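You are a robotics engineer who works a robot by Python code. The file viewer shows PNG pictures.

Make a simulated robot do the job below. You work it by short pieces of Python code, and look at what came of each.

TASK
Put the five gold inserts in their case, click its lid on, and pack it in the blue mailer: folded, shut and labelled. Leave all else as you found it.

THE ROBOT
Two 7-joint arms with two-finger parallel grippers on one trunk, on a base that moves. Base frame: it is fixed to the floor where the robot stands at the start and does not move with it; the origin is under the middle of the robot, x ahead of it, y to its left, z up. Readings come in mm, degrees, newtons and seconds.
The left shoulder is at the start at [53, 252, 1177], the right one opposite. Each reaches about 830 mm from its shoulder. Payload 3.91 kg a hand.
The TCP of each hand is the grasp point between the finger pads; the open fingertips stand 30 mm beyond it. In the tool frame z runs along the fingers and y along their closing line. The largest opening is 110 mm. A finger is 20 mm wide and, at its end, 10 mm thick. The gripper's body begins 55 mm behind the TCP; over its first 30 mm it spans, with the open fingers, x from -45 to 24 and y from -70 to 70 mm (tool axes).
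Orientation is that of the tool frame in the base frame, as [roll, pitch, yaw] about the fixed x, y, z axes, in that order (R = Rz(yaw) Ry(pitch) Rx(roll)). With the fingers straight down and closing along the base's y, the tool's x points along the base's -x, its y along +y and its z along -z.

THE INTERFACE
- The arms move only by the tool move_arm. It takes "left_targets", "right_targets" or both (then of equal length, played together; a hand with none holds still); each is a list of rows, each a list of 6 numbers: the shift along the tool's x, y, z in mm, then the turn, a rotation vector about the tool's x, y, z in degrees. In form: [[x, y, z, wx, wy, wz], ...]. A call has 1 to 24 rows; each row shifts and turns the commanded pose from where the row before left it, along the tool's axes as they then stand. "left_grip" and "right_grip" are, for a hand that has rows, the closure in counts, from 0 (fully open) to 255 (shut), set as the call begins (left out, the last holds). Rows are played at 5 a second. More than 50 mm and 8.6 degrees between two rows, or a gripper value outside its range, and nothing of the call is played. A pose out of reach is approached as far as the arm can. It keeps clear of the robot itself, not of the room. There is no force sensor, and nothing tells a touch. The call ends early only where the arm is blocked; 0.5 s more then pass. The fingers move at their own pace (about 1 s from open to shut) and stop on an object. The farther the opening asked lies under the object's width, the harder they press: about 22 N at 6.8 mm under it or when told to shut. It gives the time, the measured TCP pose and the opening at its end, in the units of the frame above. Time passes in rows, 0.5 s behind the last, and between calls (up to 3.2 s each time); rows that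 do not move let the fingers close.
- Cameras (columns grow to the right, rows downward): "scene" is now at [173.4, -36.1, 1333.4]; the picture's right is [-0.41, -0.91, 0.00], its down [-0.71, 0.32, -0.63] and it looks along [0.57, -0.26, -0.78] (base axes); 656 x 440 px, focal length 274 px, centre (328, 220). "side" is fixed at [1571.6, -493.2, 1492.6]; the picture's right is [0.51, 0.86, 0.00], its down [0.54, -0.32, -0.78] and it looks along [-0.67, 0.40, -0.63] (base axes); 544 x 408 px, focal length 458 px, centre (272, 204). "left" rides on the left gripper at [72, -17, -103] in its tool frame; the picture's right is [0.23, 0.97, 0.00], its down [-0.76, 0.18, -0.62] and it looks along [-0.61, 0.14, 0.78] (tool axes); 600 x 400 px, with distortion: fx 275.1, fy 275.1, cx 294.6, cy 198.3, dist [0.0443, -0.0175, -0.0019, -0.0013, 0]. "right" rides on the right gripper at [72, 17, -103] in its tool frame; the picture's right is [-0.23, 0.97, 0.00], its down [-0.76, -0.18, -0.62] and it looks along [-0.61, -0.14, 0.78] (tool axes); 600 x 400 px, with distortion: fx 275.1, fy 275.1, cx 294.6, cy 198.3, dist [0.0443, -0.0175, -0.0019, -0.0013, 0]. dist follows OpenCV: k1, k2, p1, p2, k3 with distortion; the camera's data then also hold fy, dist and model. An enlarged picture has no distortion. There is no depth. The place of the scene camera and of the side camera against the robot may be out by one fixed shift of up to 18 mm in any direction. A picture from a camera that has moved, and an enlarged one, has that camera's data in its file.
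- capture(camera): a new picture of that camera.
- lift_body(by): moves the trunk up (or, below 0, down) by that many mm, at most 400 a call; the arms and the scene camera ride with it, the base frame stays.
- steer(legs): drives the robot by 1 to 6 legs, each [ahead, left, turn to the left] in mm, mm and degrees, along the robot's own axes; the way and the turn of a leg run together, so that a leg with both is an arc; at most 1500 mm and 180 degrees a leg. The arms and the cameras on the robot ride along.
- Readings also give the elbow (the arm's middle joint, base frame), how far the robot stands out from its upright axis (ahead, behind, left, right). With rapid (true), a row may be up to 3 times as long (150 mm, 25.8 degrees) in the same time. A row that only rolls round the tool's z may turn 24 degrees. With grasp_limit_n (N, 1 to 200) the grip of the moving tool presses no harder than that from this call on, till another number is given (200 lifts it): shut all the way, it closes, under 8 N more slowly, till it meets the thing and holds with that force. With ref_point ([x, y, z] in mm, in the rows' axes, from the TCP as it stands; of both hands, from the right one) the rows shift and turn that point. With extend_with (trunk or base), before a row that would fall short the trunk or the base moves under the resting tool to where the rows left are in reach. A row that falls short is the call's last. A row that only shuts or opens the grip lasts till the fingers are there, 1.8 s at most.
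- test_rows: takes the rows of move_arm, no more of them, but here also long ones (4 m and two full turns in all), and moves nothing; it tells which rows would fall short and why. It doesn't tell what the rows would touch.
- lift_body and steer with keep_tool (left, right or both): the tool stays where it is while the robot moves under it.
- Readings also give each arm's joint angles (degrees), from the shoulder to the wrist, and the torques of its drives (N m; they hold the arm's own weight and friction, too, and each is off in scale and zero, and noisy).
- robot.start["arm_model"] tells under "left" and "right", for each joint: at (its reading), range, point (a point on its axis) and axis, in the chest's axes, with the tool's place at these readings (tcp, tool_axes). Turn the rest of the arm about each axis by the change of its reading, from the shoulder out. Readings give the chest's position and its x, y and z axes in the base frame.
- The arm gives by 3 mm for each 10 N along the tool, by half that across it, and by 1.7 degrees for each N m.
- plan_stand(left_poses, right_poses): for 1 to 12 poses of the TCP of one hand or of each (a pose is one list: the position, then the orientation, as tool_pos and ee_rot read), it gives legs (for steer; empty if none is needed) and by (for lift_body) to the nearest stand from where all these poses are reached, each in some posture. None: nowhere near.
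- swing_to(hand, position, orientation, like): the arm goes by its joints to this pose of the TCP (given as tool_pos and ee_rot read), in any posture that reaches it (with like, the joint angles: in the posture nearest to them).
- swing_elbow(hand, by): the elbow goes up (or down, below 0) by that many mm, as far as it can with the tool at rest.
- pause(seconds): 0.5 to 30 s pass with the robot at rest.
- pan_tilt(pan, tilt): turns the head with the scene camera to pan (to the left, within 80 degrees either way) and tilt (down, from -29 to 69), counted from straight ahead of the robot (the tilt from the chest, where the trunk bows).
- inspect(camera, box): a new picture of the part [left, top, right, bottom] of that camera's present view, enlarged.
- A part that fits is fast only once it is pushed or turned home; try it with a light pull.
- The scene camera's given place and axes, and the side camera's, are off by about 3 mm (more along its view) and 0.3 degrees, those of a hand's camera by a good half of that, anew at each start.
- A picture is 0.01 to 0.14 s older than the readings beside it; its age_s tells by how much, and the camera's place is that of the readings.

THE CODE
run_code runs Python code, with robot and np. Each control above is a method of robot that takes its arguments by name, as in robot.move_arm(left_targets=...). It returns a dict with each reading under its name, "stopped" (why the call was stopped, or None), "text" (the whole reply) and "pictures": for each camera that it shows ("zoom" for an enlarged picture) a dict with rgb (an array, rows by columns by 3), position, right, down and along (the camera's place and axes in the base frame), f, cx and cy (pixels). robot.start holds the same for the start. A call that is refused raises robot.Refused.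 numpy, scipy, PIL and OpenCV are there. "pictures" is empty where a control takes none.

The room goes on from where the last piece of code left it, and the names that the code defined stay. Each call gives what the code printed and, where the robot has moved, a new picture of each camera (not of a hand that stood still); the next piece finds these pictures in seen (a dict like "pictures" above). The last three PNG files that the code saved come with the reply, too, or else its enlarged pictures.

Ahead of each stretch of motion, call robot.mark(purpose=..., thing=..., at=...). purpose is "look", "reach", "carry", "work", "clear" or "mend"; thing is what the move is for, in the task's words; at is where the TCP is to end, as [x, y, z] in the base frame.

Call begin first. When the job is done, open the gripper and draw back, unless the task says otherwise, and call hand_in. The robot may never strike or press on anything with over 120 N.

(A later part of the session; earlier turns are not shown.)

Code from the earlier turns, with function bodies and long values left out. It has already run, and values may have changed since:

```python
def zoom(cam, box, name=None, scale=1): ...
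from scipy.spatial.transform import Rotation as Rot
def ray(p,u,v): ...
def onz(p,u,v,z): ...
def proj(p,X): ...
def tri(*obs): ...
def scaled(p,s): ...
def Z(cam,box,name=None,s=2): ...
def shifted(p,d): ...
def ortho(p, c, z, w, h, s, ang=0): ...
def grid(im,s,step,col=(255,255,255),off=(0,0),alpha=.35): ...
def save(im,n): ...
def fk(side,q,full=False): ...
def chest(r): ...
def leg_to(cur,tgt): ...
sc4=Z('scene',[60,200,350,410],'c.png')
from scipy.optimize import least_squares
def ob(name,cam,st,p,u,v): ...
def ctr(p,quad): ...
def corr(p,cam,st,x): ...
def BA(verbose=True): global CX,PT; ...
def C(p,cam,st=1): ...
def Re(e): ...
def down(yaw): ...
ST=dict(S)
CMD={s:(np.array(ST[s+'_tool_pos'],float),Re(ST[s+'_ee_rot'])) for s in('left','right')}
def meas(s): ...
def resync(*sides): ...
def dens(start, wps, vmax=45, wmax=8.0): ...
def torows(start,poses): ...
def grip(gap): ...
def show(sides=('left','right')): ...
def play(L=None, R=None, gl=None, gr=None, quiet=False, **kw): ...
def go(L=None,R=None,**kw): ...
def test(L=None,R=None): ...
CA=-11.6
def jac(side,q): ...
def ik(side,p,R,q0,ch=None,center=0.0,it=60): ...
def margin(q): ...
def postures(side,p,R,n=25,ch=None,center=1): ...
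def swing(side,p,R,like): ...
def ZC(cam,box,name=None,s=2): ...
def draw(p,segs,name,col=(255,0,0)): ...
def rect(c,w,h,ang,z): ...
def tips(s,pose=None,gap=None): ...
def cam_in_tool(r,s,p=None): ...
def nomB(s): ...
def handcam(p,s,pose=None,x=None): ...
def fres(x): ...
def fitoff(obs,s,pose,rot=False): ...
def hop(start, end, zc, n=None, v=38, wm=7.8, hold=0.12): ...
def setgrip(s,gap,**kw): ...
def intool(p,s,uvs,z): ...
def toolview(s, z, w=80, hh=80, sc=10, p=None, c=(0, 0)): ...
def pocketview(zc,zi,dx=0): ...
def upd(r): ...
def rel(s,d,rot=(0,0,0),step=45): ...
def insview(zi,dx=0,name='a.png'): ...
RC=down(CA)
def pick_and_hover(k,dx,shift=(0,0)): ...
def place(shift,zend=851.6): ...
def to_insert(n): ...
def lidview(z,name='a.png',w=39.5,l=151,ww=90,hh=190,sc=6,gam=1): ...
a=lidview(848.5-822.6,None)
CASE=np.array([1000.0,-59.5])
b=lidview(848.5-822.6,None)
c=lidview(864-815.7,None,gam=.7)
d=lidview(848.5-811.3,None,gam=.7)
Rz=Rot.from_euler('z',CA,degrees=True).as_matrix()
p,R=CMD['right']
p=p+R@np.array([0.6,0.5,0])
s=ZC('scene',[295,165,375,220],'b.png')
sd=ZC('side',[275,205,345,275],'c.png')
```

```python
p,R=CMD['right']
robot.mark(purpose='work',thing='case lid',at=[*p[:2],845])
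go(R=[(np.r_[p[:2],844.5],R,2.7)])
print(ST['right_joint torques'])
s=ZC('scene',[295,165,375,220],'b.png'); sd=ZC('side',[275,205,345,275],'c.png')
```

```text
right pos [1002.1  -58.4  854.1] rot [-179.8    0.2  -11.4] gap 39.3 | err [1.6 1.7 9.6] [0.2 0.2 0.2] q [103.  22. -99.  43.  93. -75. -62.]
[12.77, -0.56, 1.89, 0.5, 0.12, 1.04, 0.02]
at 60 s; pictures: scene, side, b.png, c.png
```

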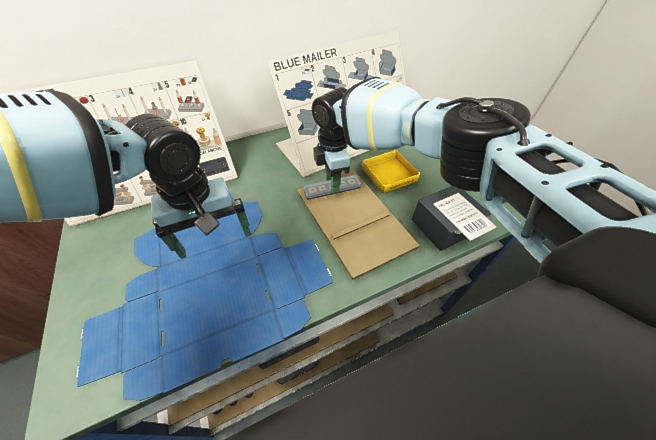

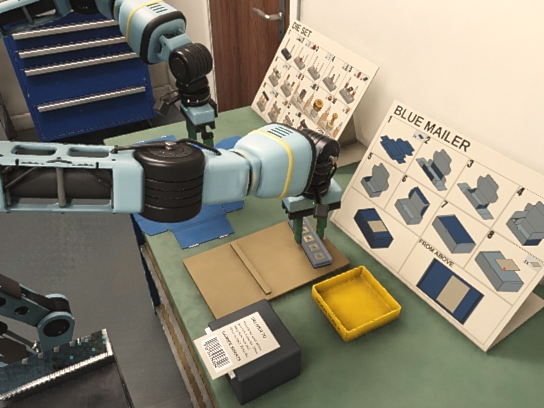

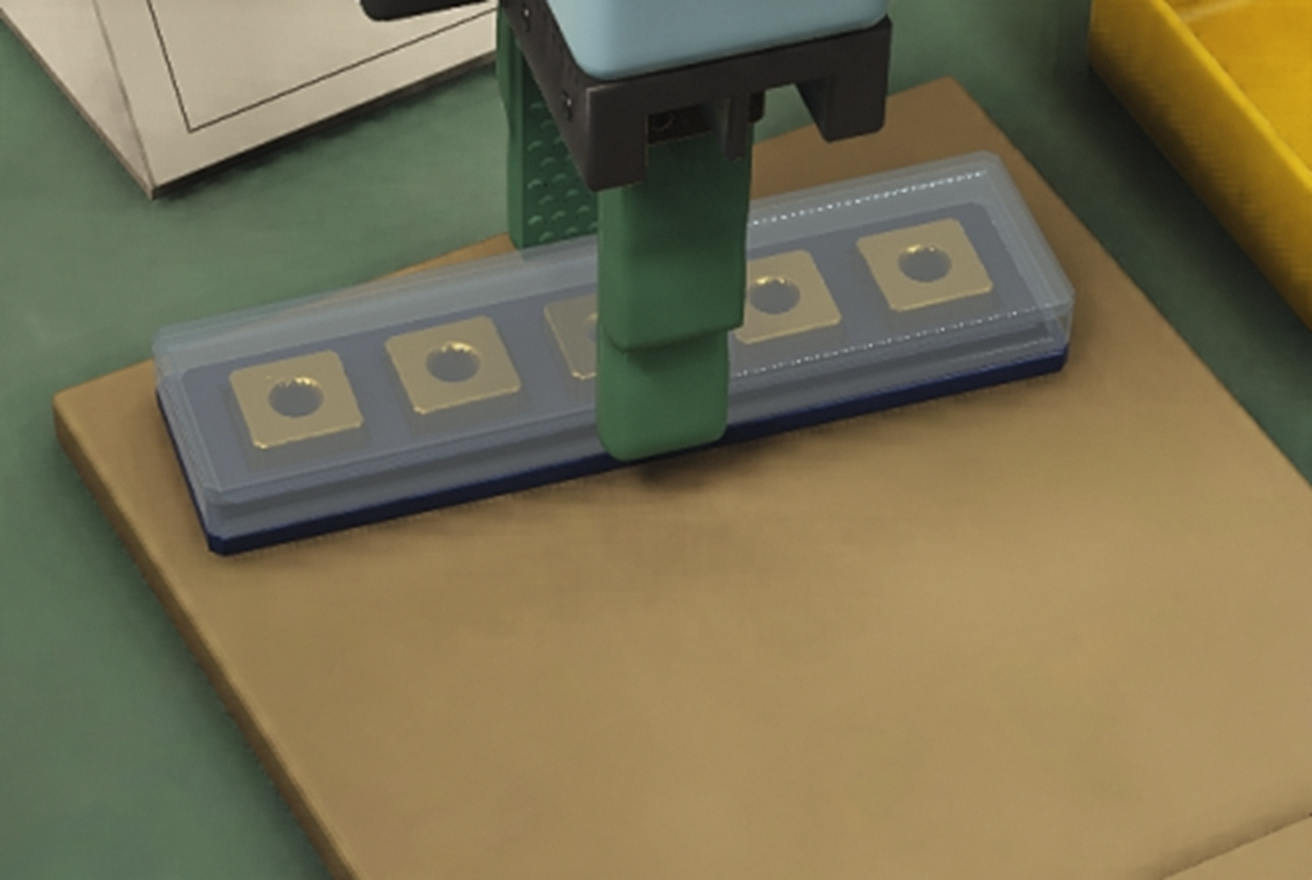

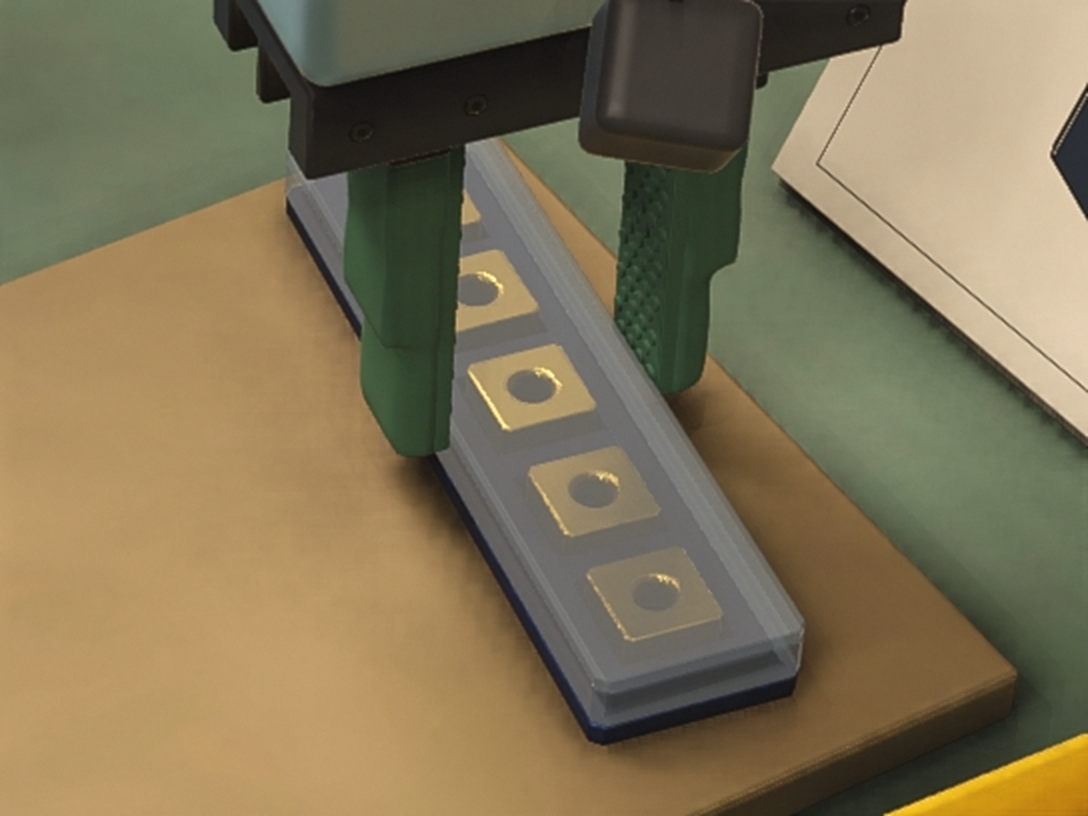

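```python
p,R=CMD['right']
robot.mark(purpose='work',thing='case lid',at=[*p[:2],860])
go(R=[(np.r_[p[:2],853],R),(np.r_[p[:2],860],R,3.5)])
print(ST['right_joint torques'])
s=ZC('scene',[295,165,375,220],'b.png',1.4); sd=ZC('side',[275,205,345,275],'c.png',1.4)
```

```text
right pos [1001.2  -59.3  858.4] rot [180.    0.3 -11.4] gap 39.3 | err [ 0.7  0.8 -1.6] [0.1 0.3 0.2] q [104.  23. -99.  45.  93. -76. -61.]
[22.9, 0.85, 6.22, -0.02, -0.05, 0.02, 0.14]
at 61 s; pictures: scene, right, side, b.png, c.png
```

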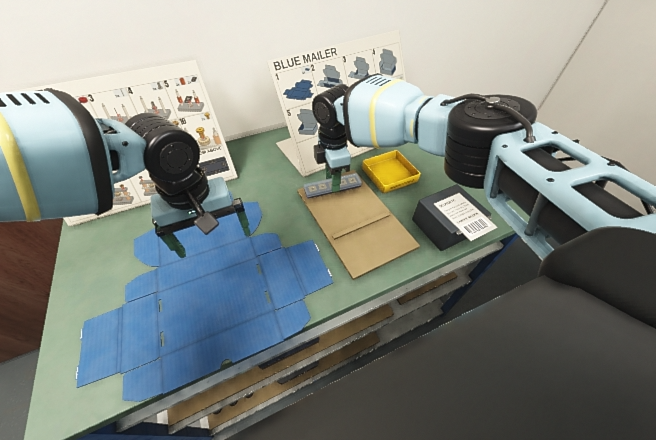

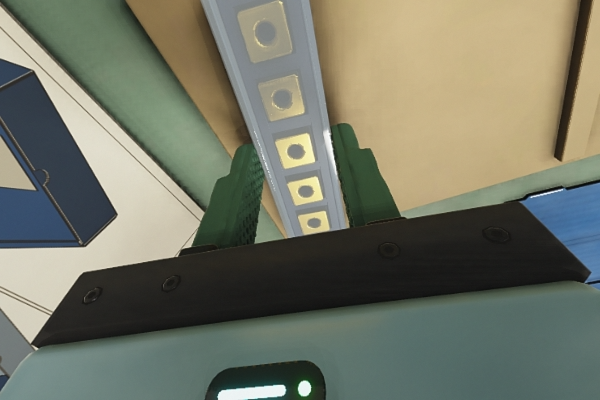

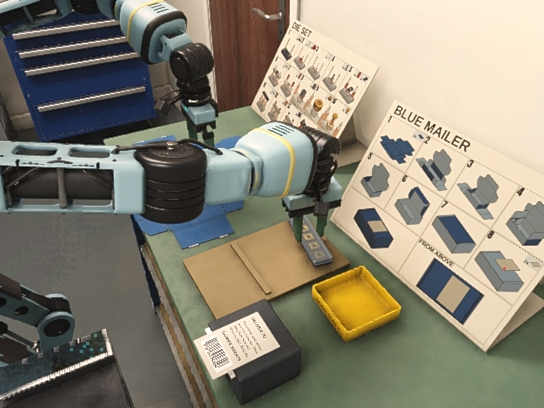

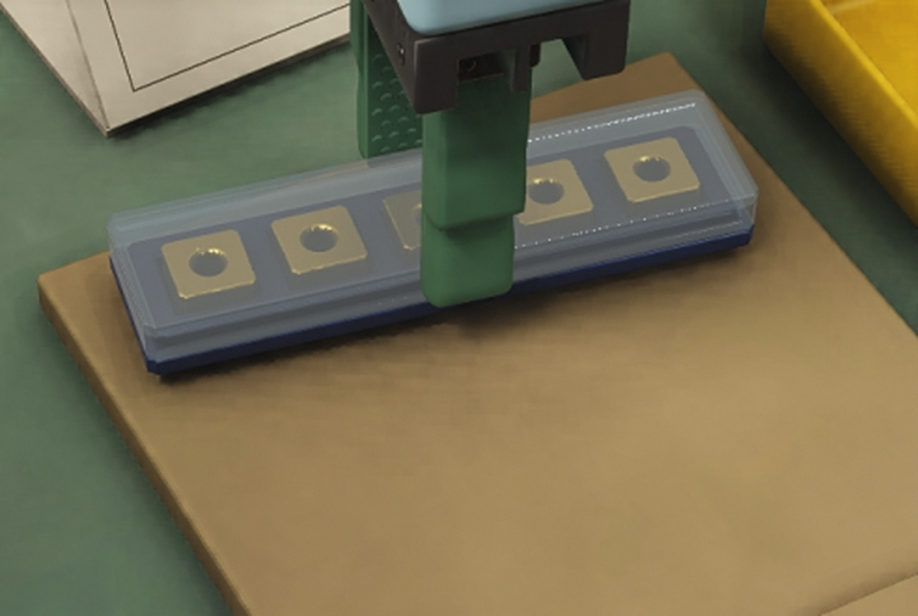

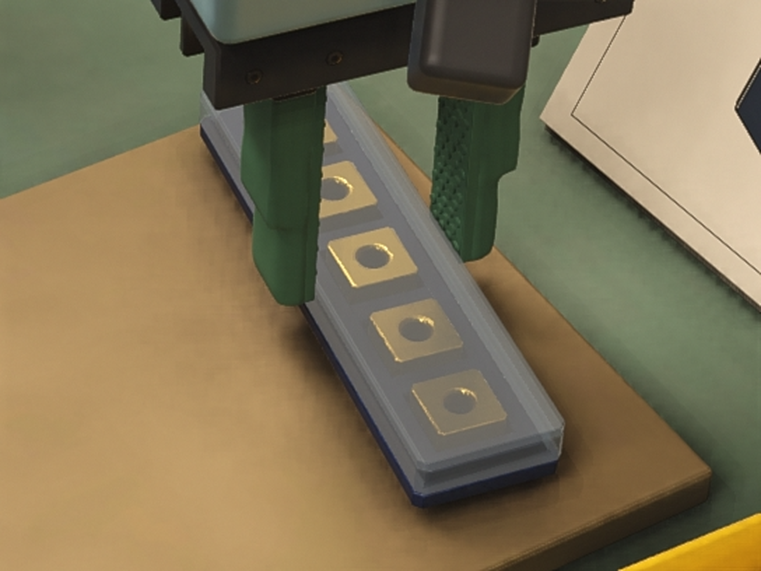

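```python
p,R=CMD['right']
robot.mark(purpose='clear',thing='insert case',at=[*p[:2],853])
go(R=[(np.r_[p[:2],853.2],R,3.5)],quiet=True)
setgrip('right',50)
CASEP=CMD['right'][0].copy()
MO=np.array([638.3,-218.0,802.5]); MA=-4.83
def Rzd(a): return Rot.from_euler('z',a,degrees=True).as_matrix()
def M(u,v,w=0): return MO+Rzd(MA)@np.array([u,v,w],float)
def toM(P): return (np.array(P)-MO)@Rzd(MA)
def MR(yaw,tu=0,tv=0):
    # tool down with yaw (in M), then turned about M's u axis by tu and about v by tv. tu>0: hand leans to the robot
    return Rzd(MA)@Rot.from_euler('y',tv,degrees=True).as_matrix()@Rot.from_euler('x',tu,degrees=True).as_matrix()@down(yaw)
def at(P,R,k=(0,0,30)): return (np.array(P)-R@np.array(k,float),R)   # pose that puts tool point k at P
print(MR(0,40)[:,2],MR(0,40)[:,1])
def mortho(p,z=0,w=560,h=520,s=2,c=(0,70)):
    return ortho(p,M(*c)[:2],MO[2]+z,w,h,s,MA)
save(grid(mortho(C(sc4,'scene'),0,520,300,2.4,(0,0)),2.4,20),'a.png')
```

```text
right pos [998.5 -58.9 853.4] rot [-179.9    0.2  -11.4] gap 50.4 | err [-2.   1.2  0.2] [0.1 0.2 0.2] q [103.  23. -99.  44.  93. -75. -61.]
[ 0.1  0.6 -0.8] [-0.1 -0.8 -0.6]
at 62 s; pictures: scene, right, side, a.png
```

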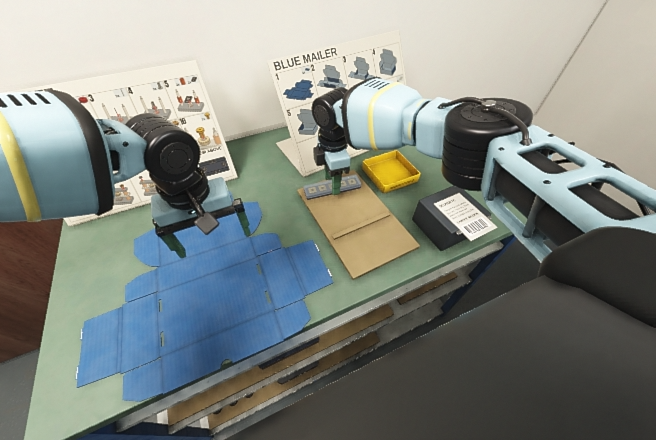

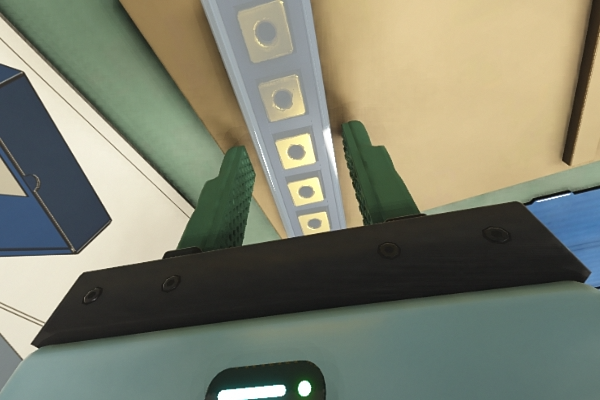

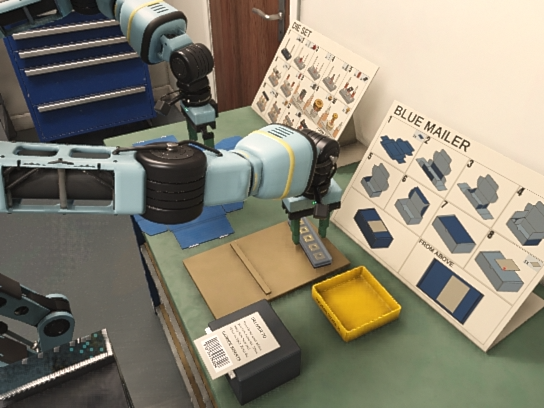

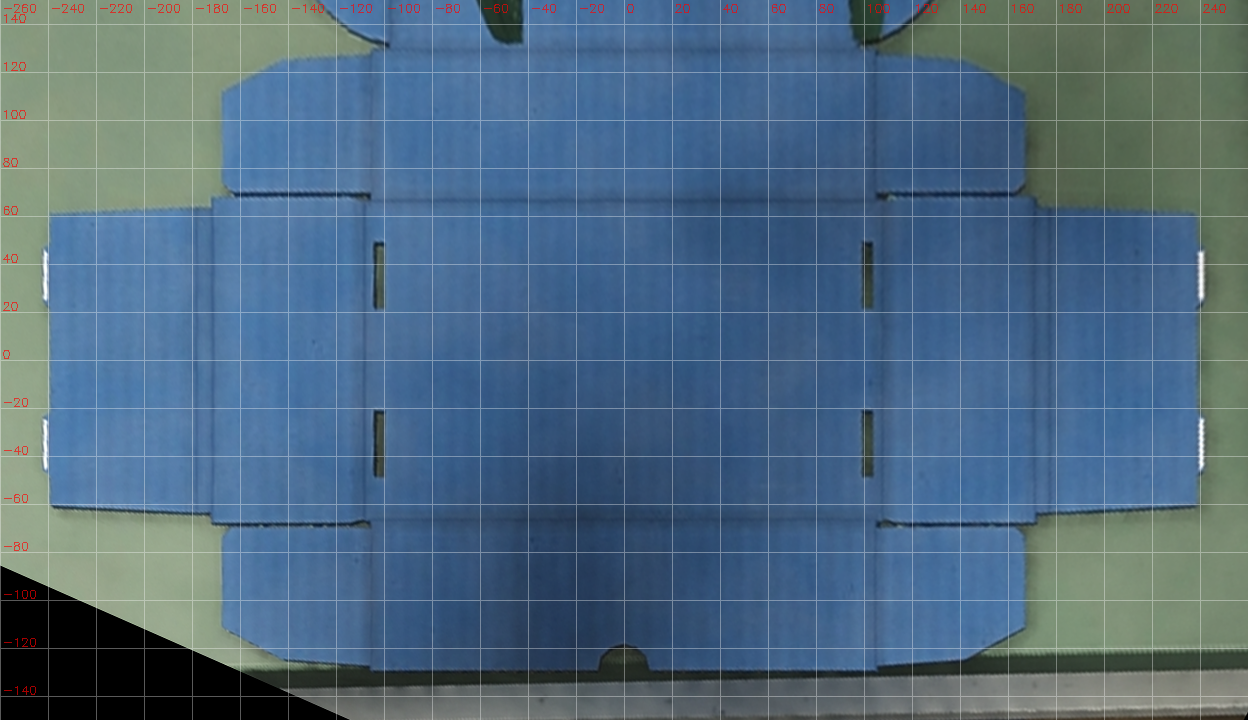

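```python
def frontK(phi,u=80,r=51,tilt=40,dv=0):
    # place of the upper fingertip corner that holds the front wall at angle phi
    a=np.radians(phi); e=np.radians(90-tilt)
    d=np.array([-np.cos(a),np.sin(a)]); n=np.array([-np.sin(a),-np.cos(a)])
    H=np.array([-66.5+dv,0.0])
    if phi<90-tilt: K=H+63*d+2*n-12*np.array([-np.cos(e),np.sin(e)])
    else: K=H+r*d+2*n
    return M(u,K[0],K[1])
def chain(side,poses,q0=None,every=1,pr=True):
    q=np.array(ST[side+'_joint angles'] if q0 is None else q0,float); worst=0;mm=999
    for i,w in enumerate(poses):
        q,e,P=ik(side,w[0],w[1],q,center=.3,it=30); worst=max(worst,e); mm=min(mm,margin(q))
        if pr and (i%every==0 or i==len(poses)-1): print(i,np.round(q),round(e,1),'elbow',np.round(toM(P[3])),'wrist',np.round(toM(P[5])))
    return q,round(worst,1),round(mm)
RF=MR(0,40); KF=(0,-10,30)
wr=[(CMD['right'][0]+[0,0,35],CMD['right'][1]),at(M(120,-170,60),RF,KF),at(M(80,-178,-12),RF,KF)]+[at(frontK(a,dv=-30),RF,KF) for a in (-3,20,45,70,95,115)]
print(chain('right',wr))
print(test(R=wr,L=[at(M(-50,-20,0),MR(-90))]*len(wr)))
```

```text
0 [105.  25. -95.  48.  91. -79. -59.] 0.0 elbow [ 444. -100.  333.] wrist [348. 188. 276.]
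1 [ 103.    0. -122.  139.   36. -111.   54.] 0.0 elbow [308. -88. 302.] wrist [ 120. -319.  222.]
2 [  95.   -7. -129.  125.   30. -106.   54.] 0.0 elbow [ 268. -107.  258.] wrist [  80. -327.  150.]
3 [  95.   -3. -127.  123.   28. -103.   49.] 0.0 elbow [ 290. -103.  258.] wrist [  80. -301.  148.]
4 [ 100.   -4. -126.  126.   33. -103.   51.] 0.0 elbow [283. -95. 286.] wrist [  80. -298.  173.]
5 [ 105.   -4. -123.  128.   37. -101.   51.] 0.0 elbow [286. -88. 316.] wrist [  80. -284.  196.]
6 [ 108.   -2. -122.  127.   39.  -99.   48.] 0.0 elbow [298. -84. 332.] wrist [  80. -265.  209.]
7 [ 108.    1. -120.  126.   38.  -96.   44.] 0.0 elbow [314. -82. 334.] wrist [  80. -243.  213.]
8 [ 107.    4. -119.  123.   36.  -95.   40.] 0.0 elbow [327. -82. 326.] wrist [  80. -226.  209.]
(array([ 106.6,    3.6, -118.7,  123.3,   36.3,  -94.9,   40.1]), np.float64(0.0), 4)
every row is in reach
at 62 s; pictures: scene, side
```

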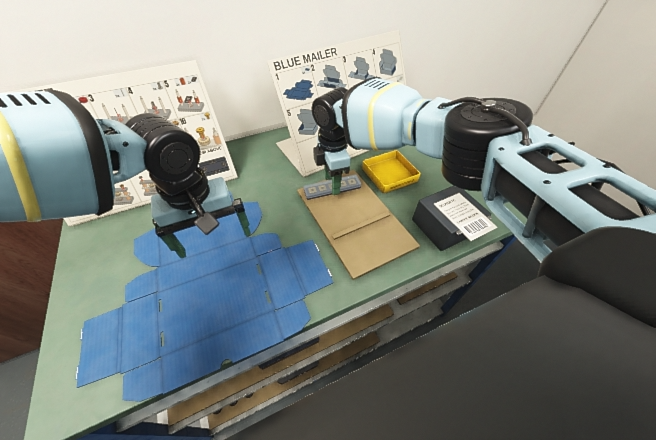

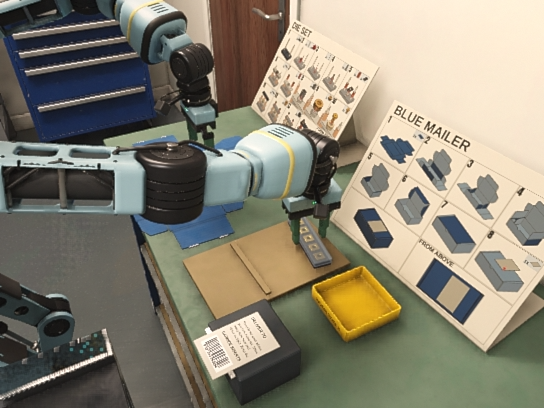

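```python
KS=(0,0,21)
def frontS(phi,u=75,r=50,dv=0):
    a=np.radians(phi); d=np.array([-np.cos(a),np.sin(a)]); n=np.array([-np.sin(a),-np.cos(a)])
    K=np.array([-66.5+dv,0])+r*d+13*n; return M(u,K[0],K[1])
RF=MR(0,38,25)
def spline(start,wps,v=42,wm=7.8):
    # rounded path through way-points (corner-cutting B-spline), evenly timed
    from scipy.interpolate import BSpline
    P=np.array([start[0]]+[np.array(w[0],float) for w in wps]); Rs=[start[1]]+[w[1] for w in wps]
    rv=np.array([Rot.from_matrix(R@Rs[0].T).as_rotvec() for R in Rs])
    for i in range(1,len(rv)):
        a=np.linalg.norm(rv[i])
        if a>1e-6:
            alt=rv[i]*(1-2*np.pi/a)
            if np.linalg.norm(alt-rv[i-1])<np.linalg.norm(rv[i]-rv[i-1]): rv[i]=alt
    n=len(P);k=min(2,n-1); kn=np.r_[[0]*k,np.linspace(0,1,n-k+1),[1]*k]
    t=np.linspace(0,1,500); X=BSpline(kn,np.c_[P,rv],k)(t)
    Rr=Rot.from_rotvec(X[:,3:]); dr=(Rr[1:]*Rr[:-1].inv()).magnitude()
    cs=np.r_[0,np.cumsum(np.maximum(np.linalg.norm(np.diff(X[:,:3],axis=0),axis=1)/v,np.degrees(dr)/wm)+1e-9)]
    m=int(np.ceil(cs[-1])); out=[]
    for j in range(1,m+1):
        x=BSpline(kn,np.c_[P,rv],k)(np.interp(cs[-1]*j/m,cs,t)); out.append((x[:3],Rot.from_rotvec(x[3:]).as_matrix()@Rs[0]))
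    return out
pre=at(M(75,-178,-12),RF,KS)
Rp=spline(CMD['right'],[(CMD['right'][0]+[0,0,60],CMD['right'][1]),at(M(160,-130,70),MR(0,25,20),KS),at(M(85,-185,40),RF,KS),pre])
print(len(Rp),chain('right',Rp+[at(frontS(a,dv=-30),RF,KS) for a in (-25,0,30,60,90,115)],every=4))
RH=MR(-90)
Lp=spline(CMD['left'],[at(M(-50,10,45),RH),at(M(-50,10,6),RH)],v=30)+dens(at(M(-50,10,6),RH),[at(M(-50,10,-4),RH)+(5,),at(M(-50,10,-4),RH),at(M(-50,-20,-4),RH)+(8,)])
print(len(Lp)); print(test(R=Rp[2::3]+[pre]))
robot.mark(purpose='reach',thing='blue mailer',at=list(pre[0]))
play(L=Lp,R=Rp[:2]+Rp[2:],gl=70,gr=None)
```

```text
0 [105.  29. -96.  59.  89. -77. -53.] 0.0 elbow [ 469. -110.  334.] wrist [341. 164. 273.]
4 [ 99.  47. -90. 111.  70. -71. -17.] 0.0 elbow [ 554. -167.  318.] wrist [288. -14. 283.]
8 [ 84.  43. -92. 140.  34. -79.  15.] 0.0 elbow [ 537. -178.  250.] wrist [ 229. -192.  250.]
12 [ 57.  25. -99. 131. -13. -88.  21.] 0.0 elbow [ 445. -240.  112.] wrist [ 145. -308.  139.]
16 [ 53.  24. -83. 134.  -5. -90.   8.] 0.0 elbow [ 443. -246.  106.] wrist [ 145. -263.  188.]
18 [ 57.  24. -77. 130.   3. -87.   4.] 0.0 elbow [ 442. -228.  118.] wrist [ 145. -217.  202.]
13 (array([ 56.9,  24. , -76.7, 130.4,   2.9, -86.9,   4.4]), np.float64(0.0), 0)
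12
every row is in reach
left pos [ 588.7 -231.4  832.4] rot [-179.9    0.5  -94.9] gap 70.1 | err [1.9 2.3 3.9] [ 0.5 -0.1 -0.1] q [ 118.   26. -124.  104.   86.  -58.   77.]
right pos [ 705.6 -417.6  804.4] rot [-141.6   25.    -4.5] gap 50.4 | err [ 1.7 -2.4 -1.1] [ 0.4 -0.   0.2] q [  77.   18. -119.  132.   -5.  -92.   43.]
at 65 s; pictures: scene, right, left, side
```

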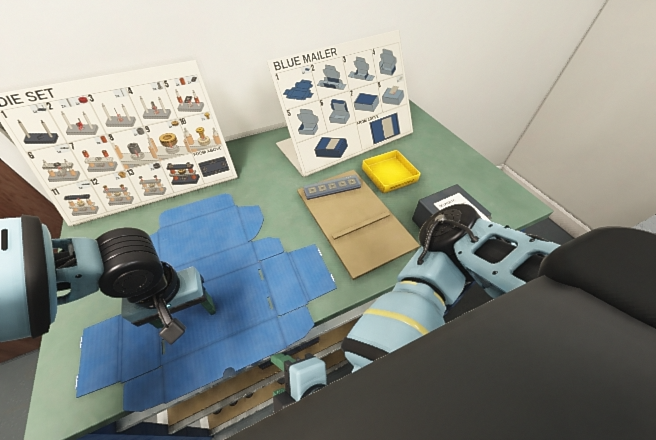

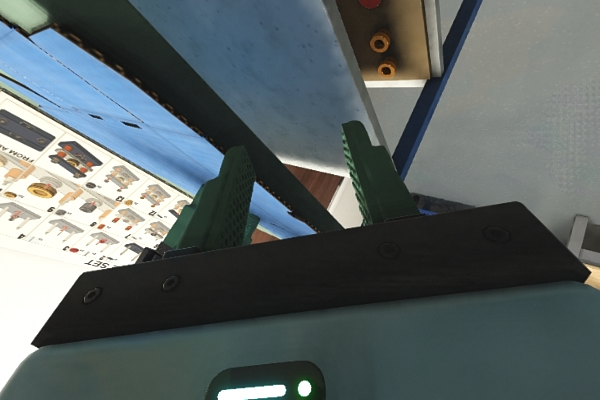

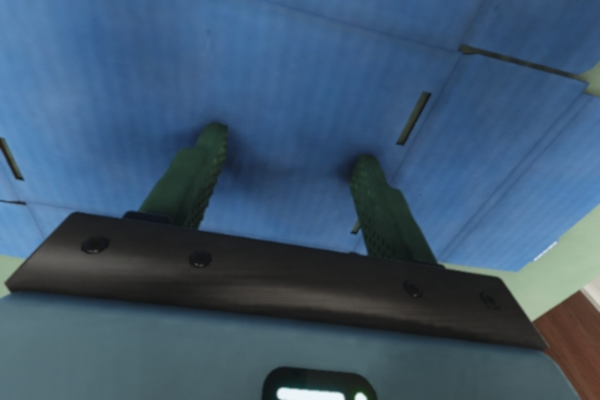

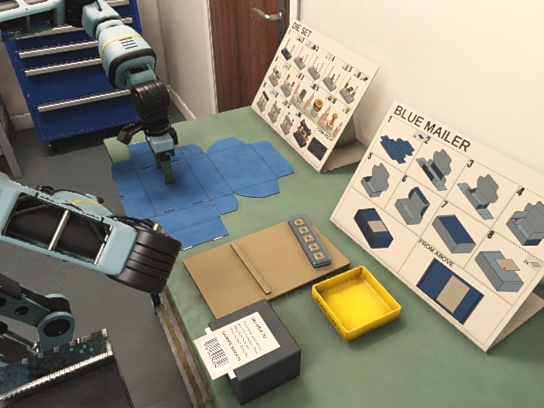

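```python
print(ST['right_elbow'],ST['left_elbow'],ST['chest position'],ST['right_joint torques'])
s=ZC('scene',[200,300,360,420],'a.png',1.5); h=Z('right',[100,20,400,240],'b.png',1.5)
save(grid(mortho(ZC('scene',[60,180,350,420]),0,520,520,2,(0,70)),2,20,off=(0,70)),'c.png')
```

```text
[1035.7, -407.9, 978.3] [335.8, -299.4, 1187.8] [684.9, -657.1, 1185.6] [9.89, -0.63, 4.68, 6.73, -0.44, 0.17, 0.01]
at 65 s; pictures: a.png, b.png, c.png
```

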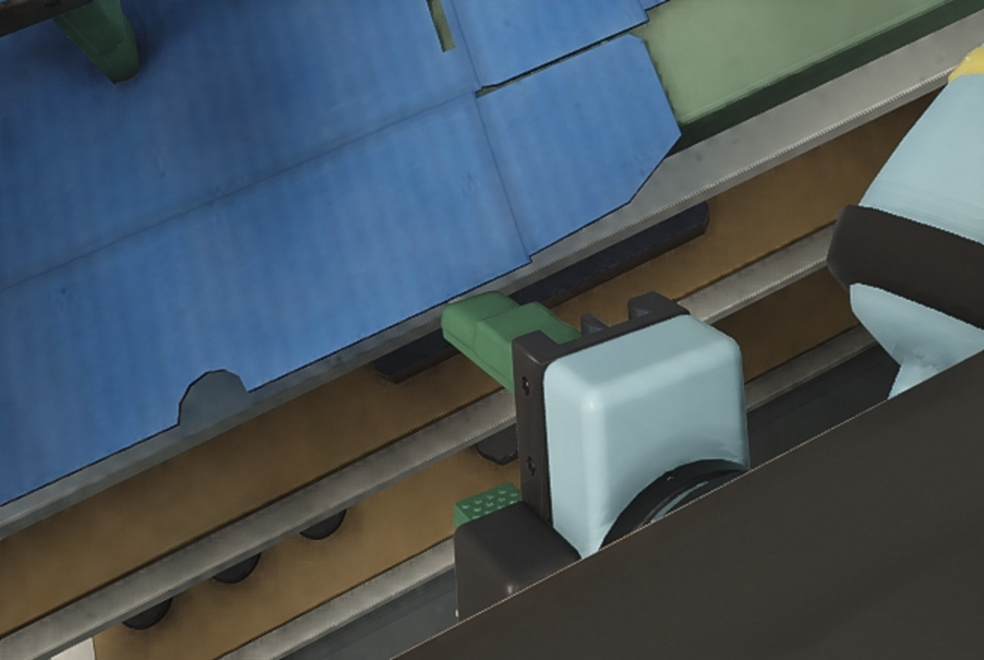

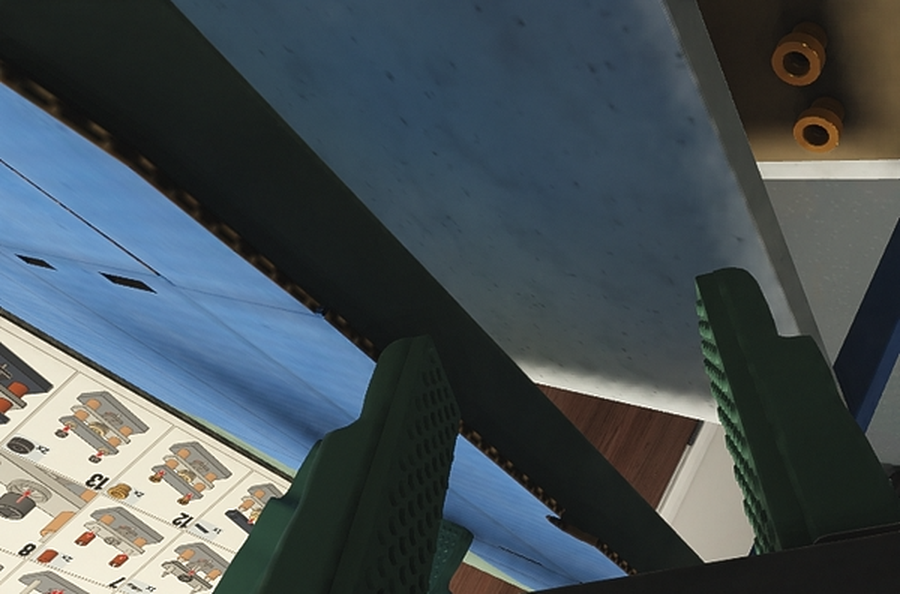

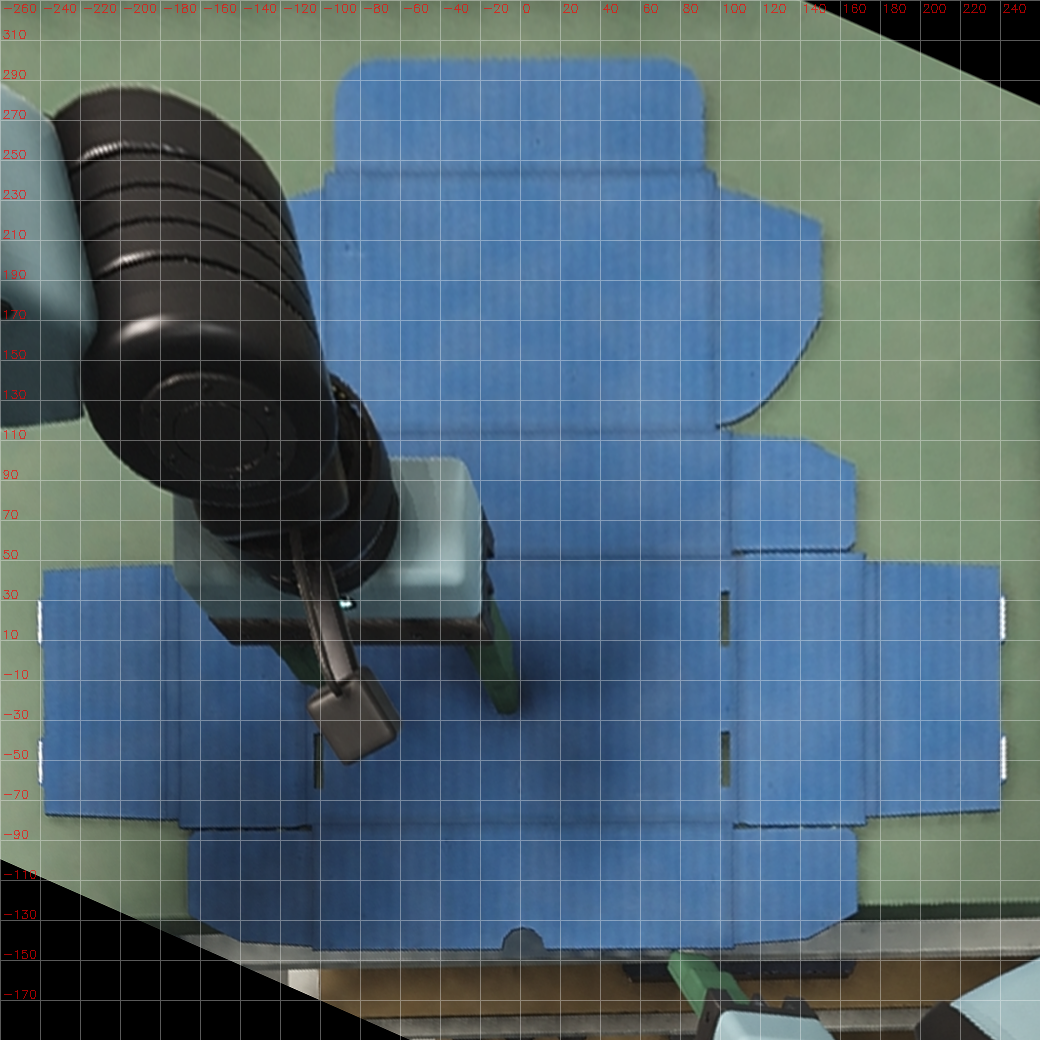

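```python
def setM(du=0,dv=0,da=0):
    global MO,MA
    MO=M(du,dv); MA+=da
setM(0,-15,0.15)
robot.mark(purpose='work',thing='mailer front wall',at=list(at(frontS(97),RF,KS)[0]))
w=[at(M(75,-158,-19),RF,KS),at(M(75,-146,-23),RF,KS),at(M(75,-131,-22),RF,KS),at(M(75,-129,-8),RF,KS),at(M(75,-126,6),RF,KS)]+[at(frontS(a),RF,KS) for a in (35,50,65,78,88,97)]
go(R=w,gr=0)
print(ST['right_elbow'],ST['right_joint torques'])
s=ZC('scene',[120,250,340,420],'a.png',1.5); sd=ZC('side',[100,110,260,230],'b.png',1.5)
```

```text
right pos [ 711.4 -328.   868. ] rot [-142.6   24.9   -4.8] gap 0.0 | err [-0.3 -2.4 -0.7] [-0.6 -0.1  0.3] q [  90.   23. -107.  131.   13.  -83.   36.]
[1061.3, -377.5, 1046.6] [15.03, 0.01, 9.48, 4.28, -1.3, 0.02, 0.06]
at 68 s; pictures: scene, right, side, a.png, b.png
```

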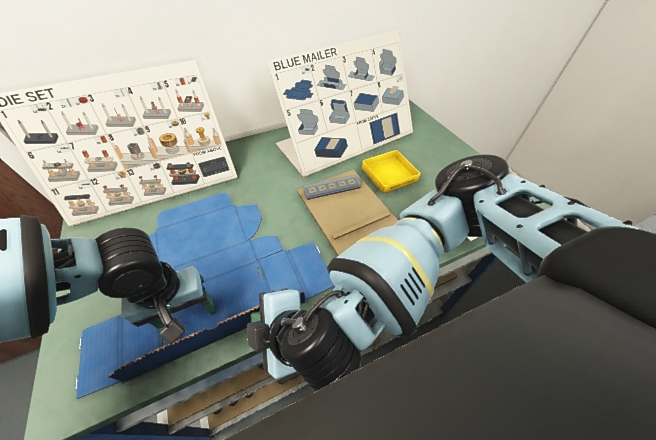

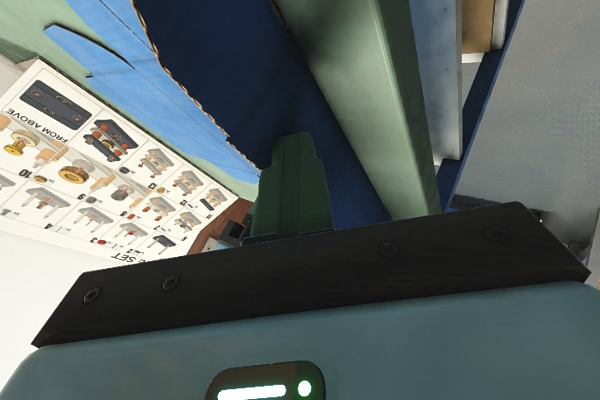

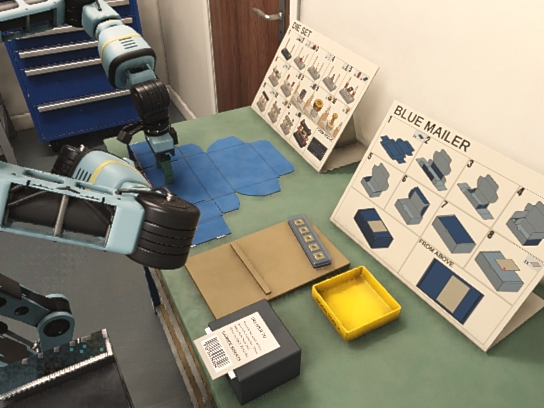

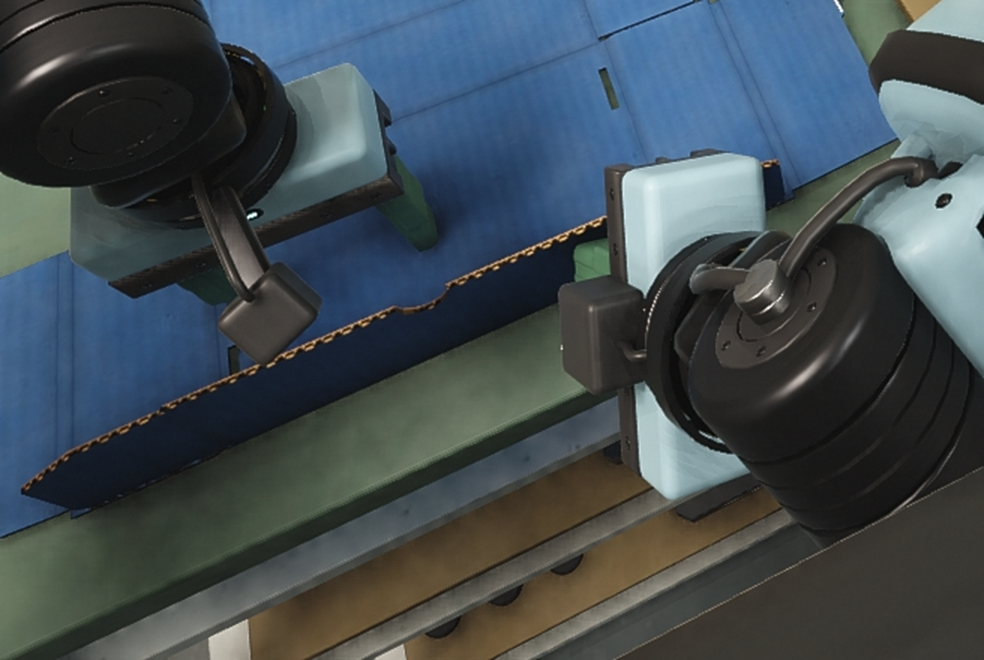

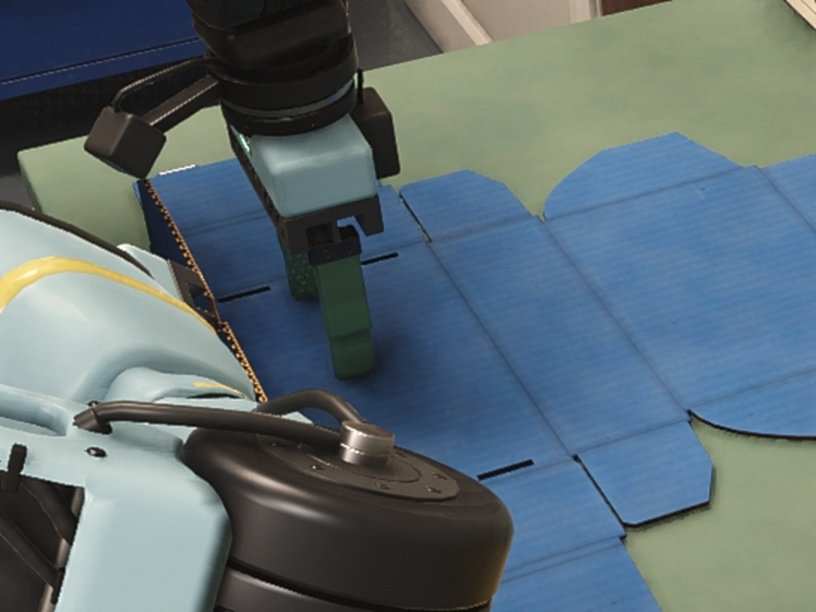

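```python
PAN={} # name: (parent, hinge point, axis, outline)
def addp(n,par,hp,ax,out): PAN[n]=(par,np.array(hp,float),np.array(ax,float),np.array(out,float))
addp('base',None,(0,0),(1,0),[(-107.5,-66.5),(107.5,-66.5),(107.5,66.5),(-107.5,66.5)])
addp('front','base',(0,-66.5),(-1,0),[(-105.3,-66.5),(-105.3,-129.5),(-10.5,-129.5),(-7,-122),(0,-119),(7,-122),(10.5,-129.5),(105.3,-129.5),(105.3,-66.5)])
addp('back','base',(0,66.5),(1,0),[(-105.3,66.5),(-105.3,129.5),(105.3,129.5),(105.3,66.5)])
addp('lid','back',(0,129.5),(1,0),[(-97.8,129.5),(-97.8,259),(97.8,259),(97.8,129.5)])
addp('tuck','lid',(0,259),(1,0),[(-92.5,259),(-92.5,297),(-87,310),(-74,315.5),(74,315.5),(87,310),(92.5,297),(92.5,259)])
for sg,t in((-1,'L'),(1,'R')):
    f=lambda L:[(sg*a,b) for a,b in L]
    ear=[(105.3,70),(163,70),(167.5,74),(167.5,112),(143,125.5),(105.3,127.5)]
    addp('fe'+t,'front',(sg*105.3,0),(0,-sg),f([(a,-b) for a,b in ear]))
    addp('be'+t,'back',(sg*105.3,0),(0,-sg),f(ear))
    addp('out'+t,'base',(sg*107.5,0),(0,-sg),f([(107.5,-67.5),(172,-67.5),(172,67.5),(107.5,67.5)]))
    addp('str'+t,'out'+t,(sg*172,0),(0,-sg),f([(172,-63.5),(178.5,-63.5),(178.5,63.5),(172,63.5)]))
    addp('in'+t,'str'+t,(sg*178.5,0),(0,-sg),f([(178.5,-63.5),(239,-61),(239,-47),(242.5,-45),(242.5,-25),(239,-23),(239,23),(242.5,25),(242.5,45),(239,47),(239,61),(178.5,63.5)]))
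    addp('fl'+t,'lid',(sg*97.8,0),(0,-sg),f([(97.8,131.5),(110,135),(121,143),(135,160),(150.5,186),(150.5,233),(97.8,251.5)]))
ANG={n:0. for n in PAN}
HZ=-1.0
def ptf(n,A=None):
    A=A or ANG; par,hp,ax,_=PAN[n]
    if par is None: return np.eye(3),np.zeros(3)
    R,t=ptf(par,A); Ri=Rot.from_rotvec(np.r_[ax,0]*np.radians(A[n])).as_matrix(); h=np.r_[hp,HZ]
    return R@Ri,R@(h-Ri@h)+t
def PM(n,u,v,w=0,A=None,**kw):
    R,t=ptf(n,dict(A or ANG,**kw)); return R@np.array([u,v,w],float)+t
def PW(n,u,v,w=0,A=None,**kw): return M(*PM(n,u,v,w,A,**kw))
def wire(A=None,names=None,w=-1): return [[PW(n,*q,w,A) for q in list(PAN[n][3])+[PAN[n][3][0]]] for n in (names or PAN)]
def fitA(obs,free,pose=False,apply=True):
    # obs: (pic, panel, (u,v), (px,py))
    global MO,MA
    MO0,MA0=MO.copy(),MA
    def res(x):
        global MO,MA
        A=dict(ANG,**dict(zip(free,x))); MO,MA=MO0,MA0
        if pose: setM(*x[-3:])
        r=[]
        for p,n,uv,px in obs:
            P=PW(n,uv[0],uv[1],uv[2] if len(uv)>2 else -1,A); r+=list((proj(p,P)[0]-px)*np.dot(P-p['position'],p['along'])/p['f'])
        return np.array(r)
    s_=least_squares(res,np.r_[[ANG[n] for n in free],[0,0,0] if pose else []]); r=res(s_.x)
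    print(dict(zip(free,np.round(s_.x,1).tolist())),'pose',s_.x[len(free):],'res',np.round(r,1))
    if apply: ANG.update(dict(zip(free,s_.x)))
    else: MO,MA=MO0,MA0
ANG['front']=97
fitA([(s,'front',(-10.5,-129.5),(395,307)),(s,'front',(10.5,-129.5),(449,285)),(s,'feL',(-167.5,-112),(23,490))],['front','feL'])
draw(s,wire(),'a.png')
```

```text
{'front': 94.3, 'feL': -2.3} pose [] res [-1.8 -0.  -4.   0.9 -4.3 -0.2]
at 68 s; pictures: a.png
```

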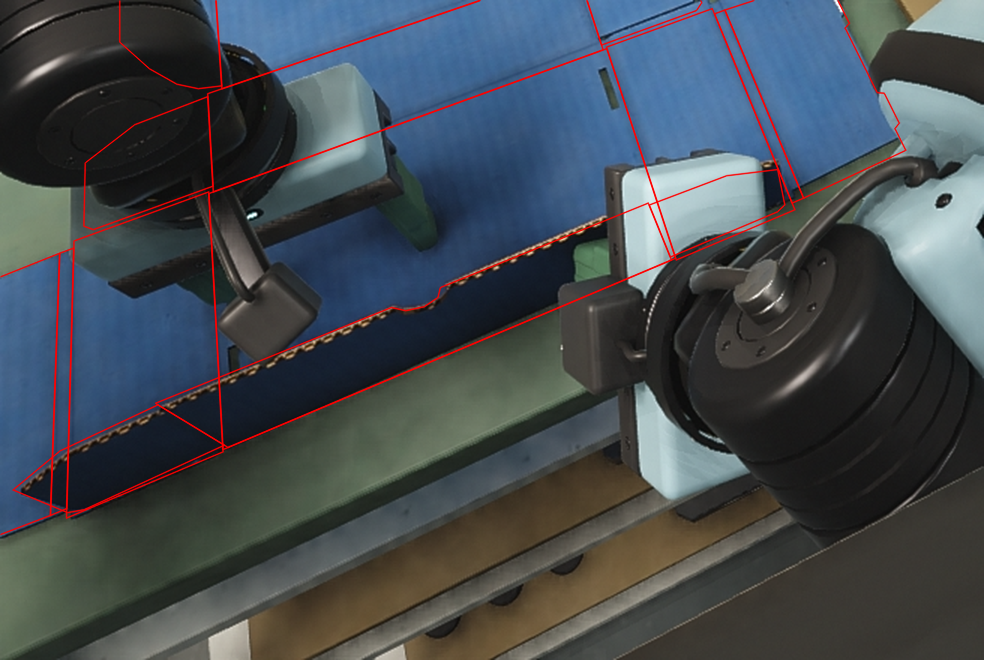

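```python
robot.mark(purpose='work',thing='mailer front wall',at=list(at(frontS(116),RF,KS)[0]))
go(R=[at(frontS(a),RF,KS) for a in (106,116,116)])
s=ZC('scene',[120,250,340,420],'a.png',1.5)
robot.mark(purpose='clear',thing='mailer front wall',at=list(at(M(85,-112,70),RF,KS)[0]))
go(R=[at(frontS(100),RF,KS),at(frontS(80),RF,KS),at(M(85,-112,62),RF,KS)])
s2=ZC('scene',[120,250,340,420],'b.png',1.5)
```

```text
right pos [ 711.8 -311.7  866.7] rot [-142.3   25.1   -4.7] gap 0.0 | err [-1.3 -3.1 -1.4] [-0.3  0.1  0.3] q [  90.   24. -106.  129.   14.  -80.   35.]
right pos [ 719.9 -365.5  879.4] rot [-141.9   25.    -4.6] gap 0.0 | err [ 1.4 -0.5 -0.1] [ 0.1 -0.   0.2] q [  89.   23. -109.  138.   10.  -90.   39.]
at 70 s; pictures: scene, right, side, a.png, b.png
```

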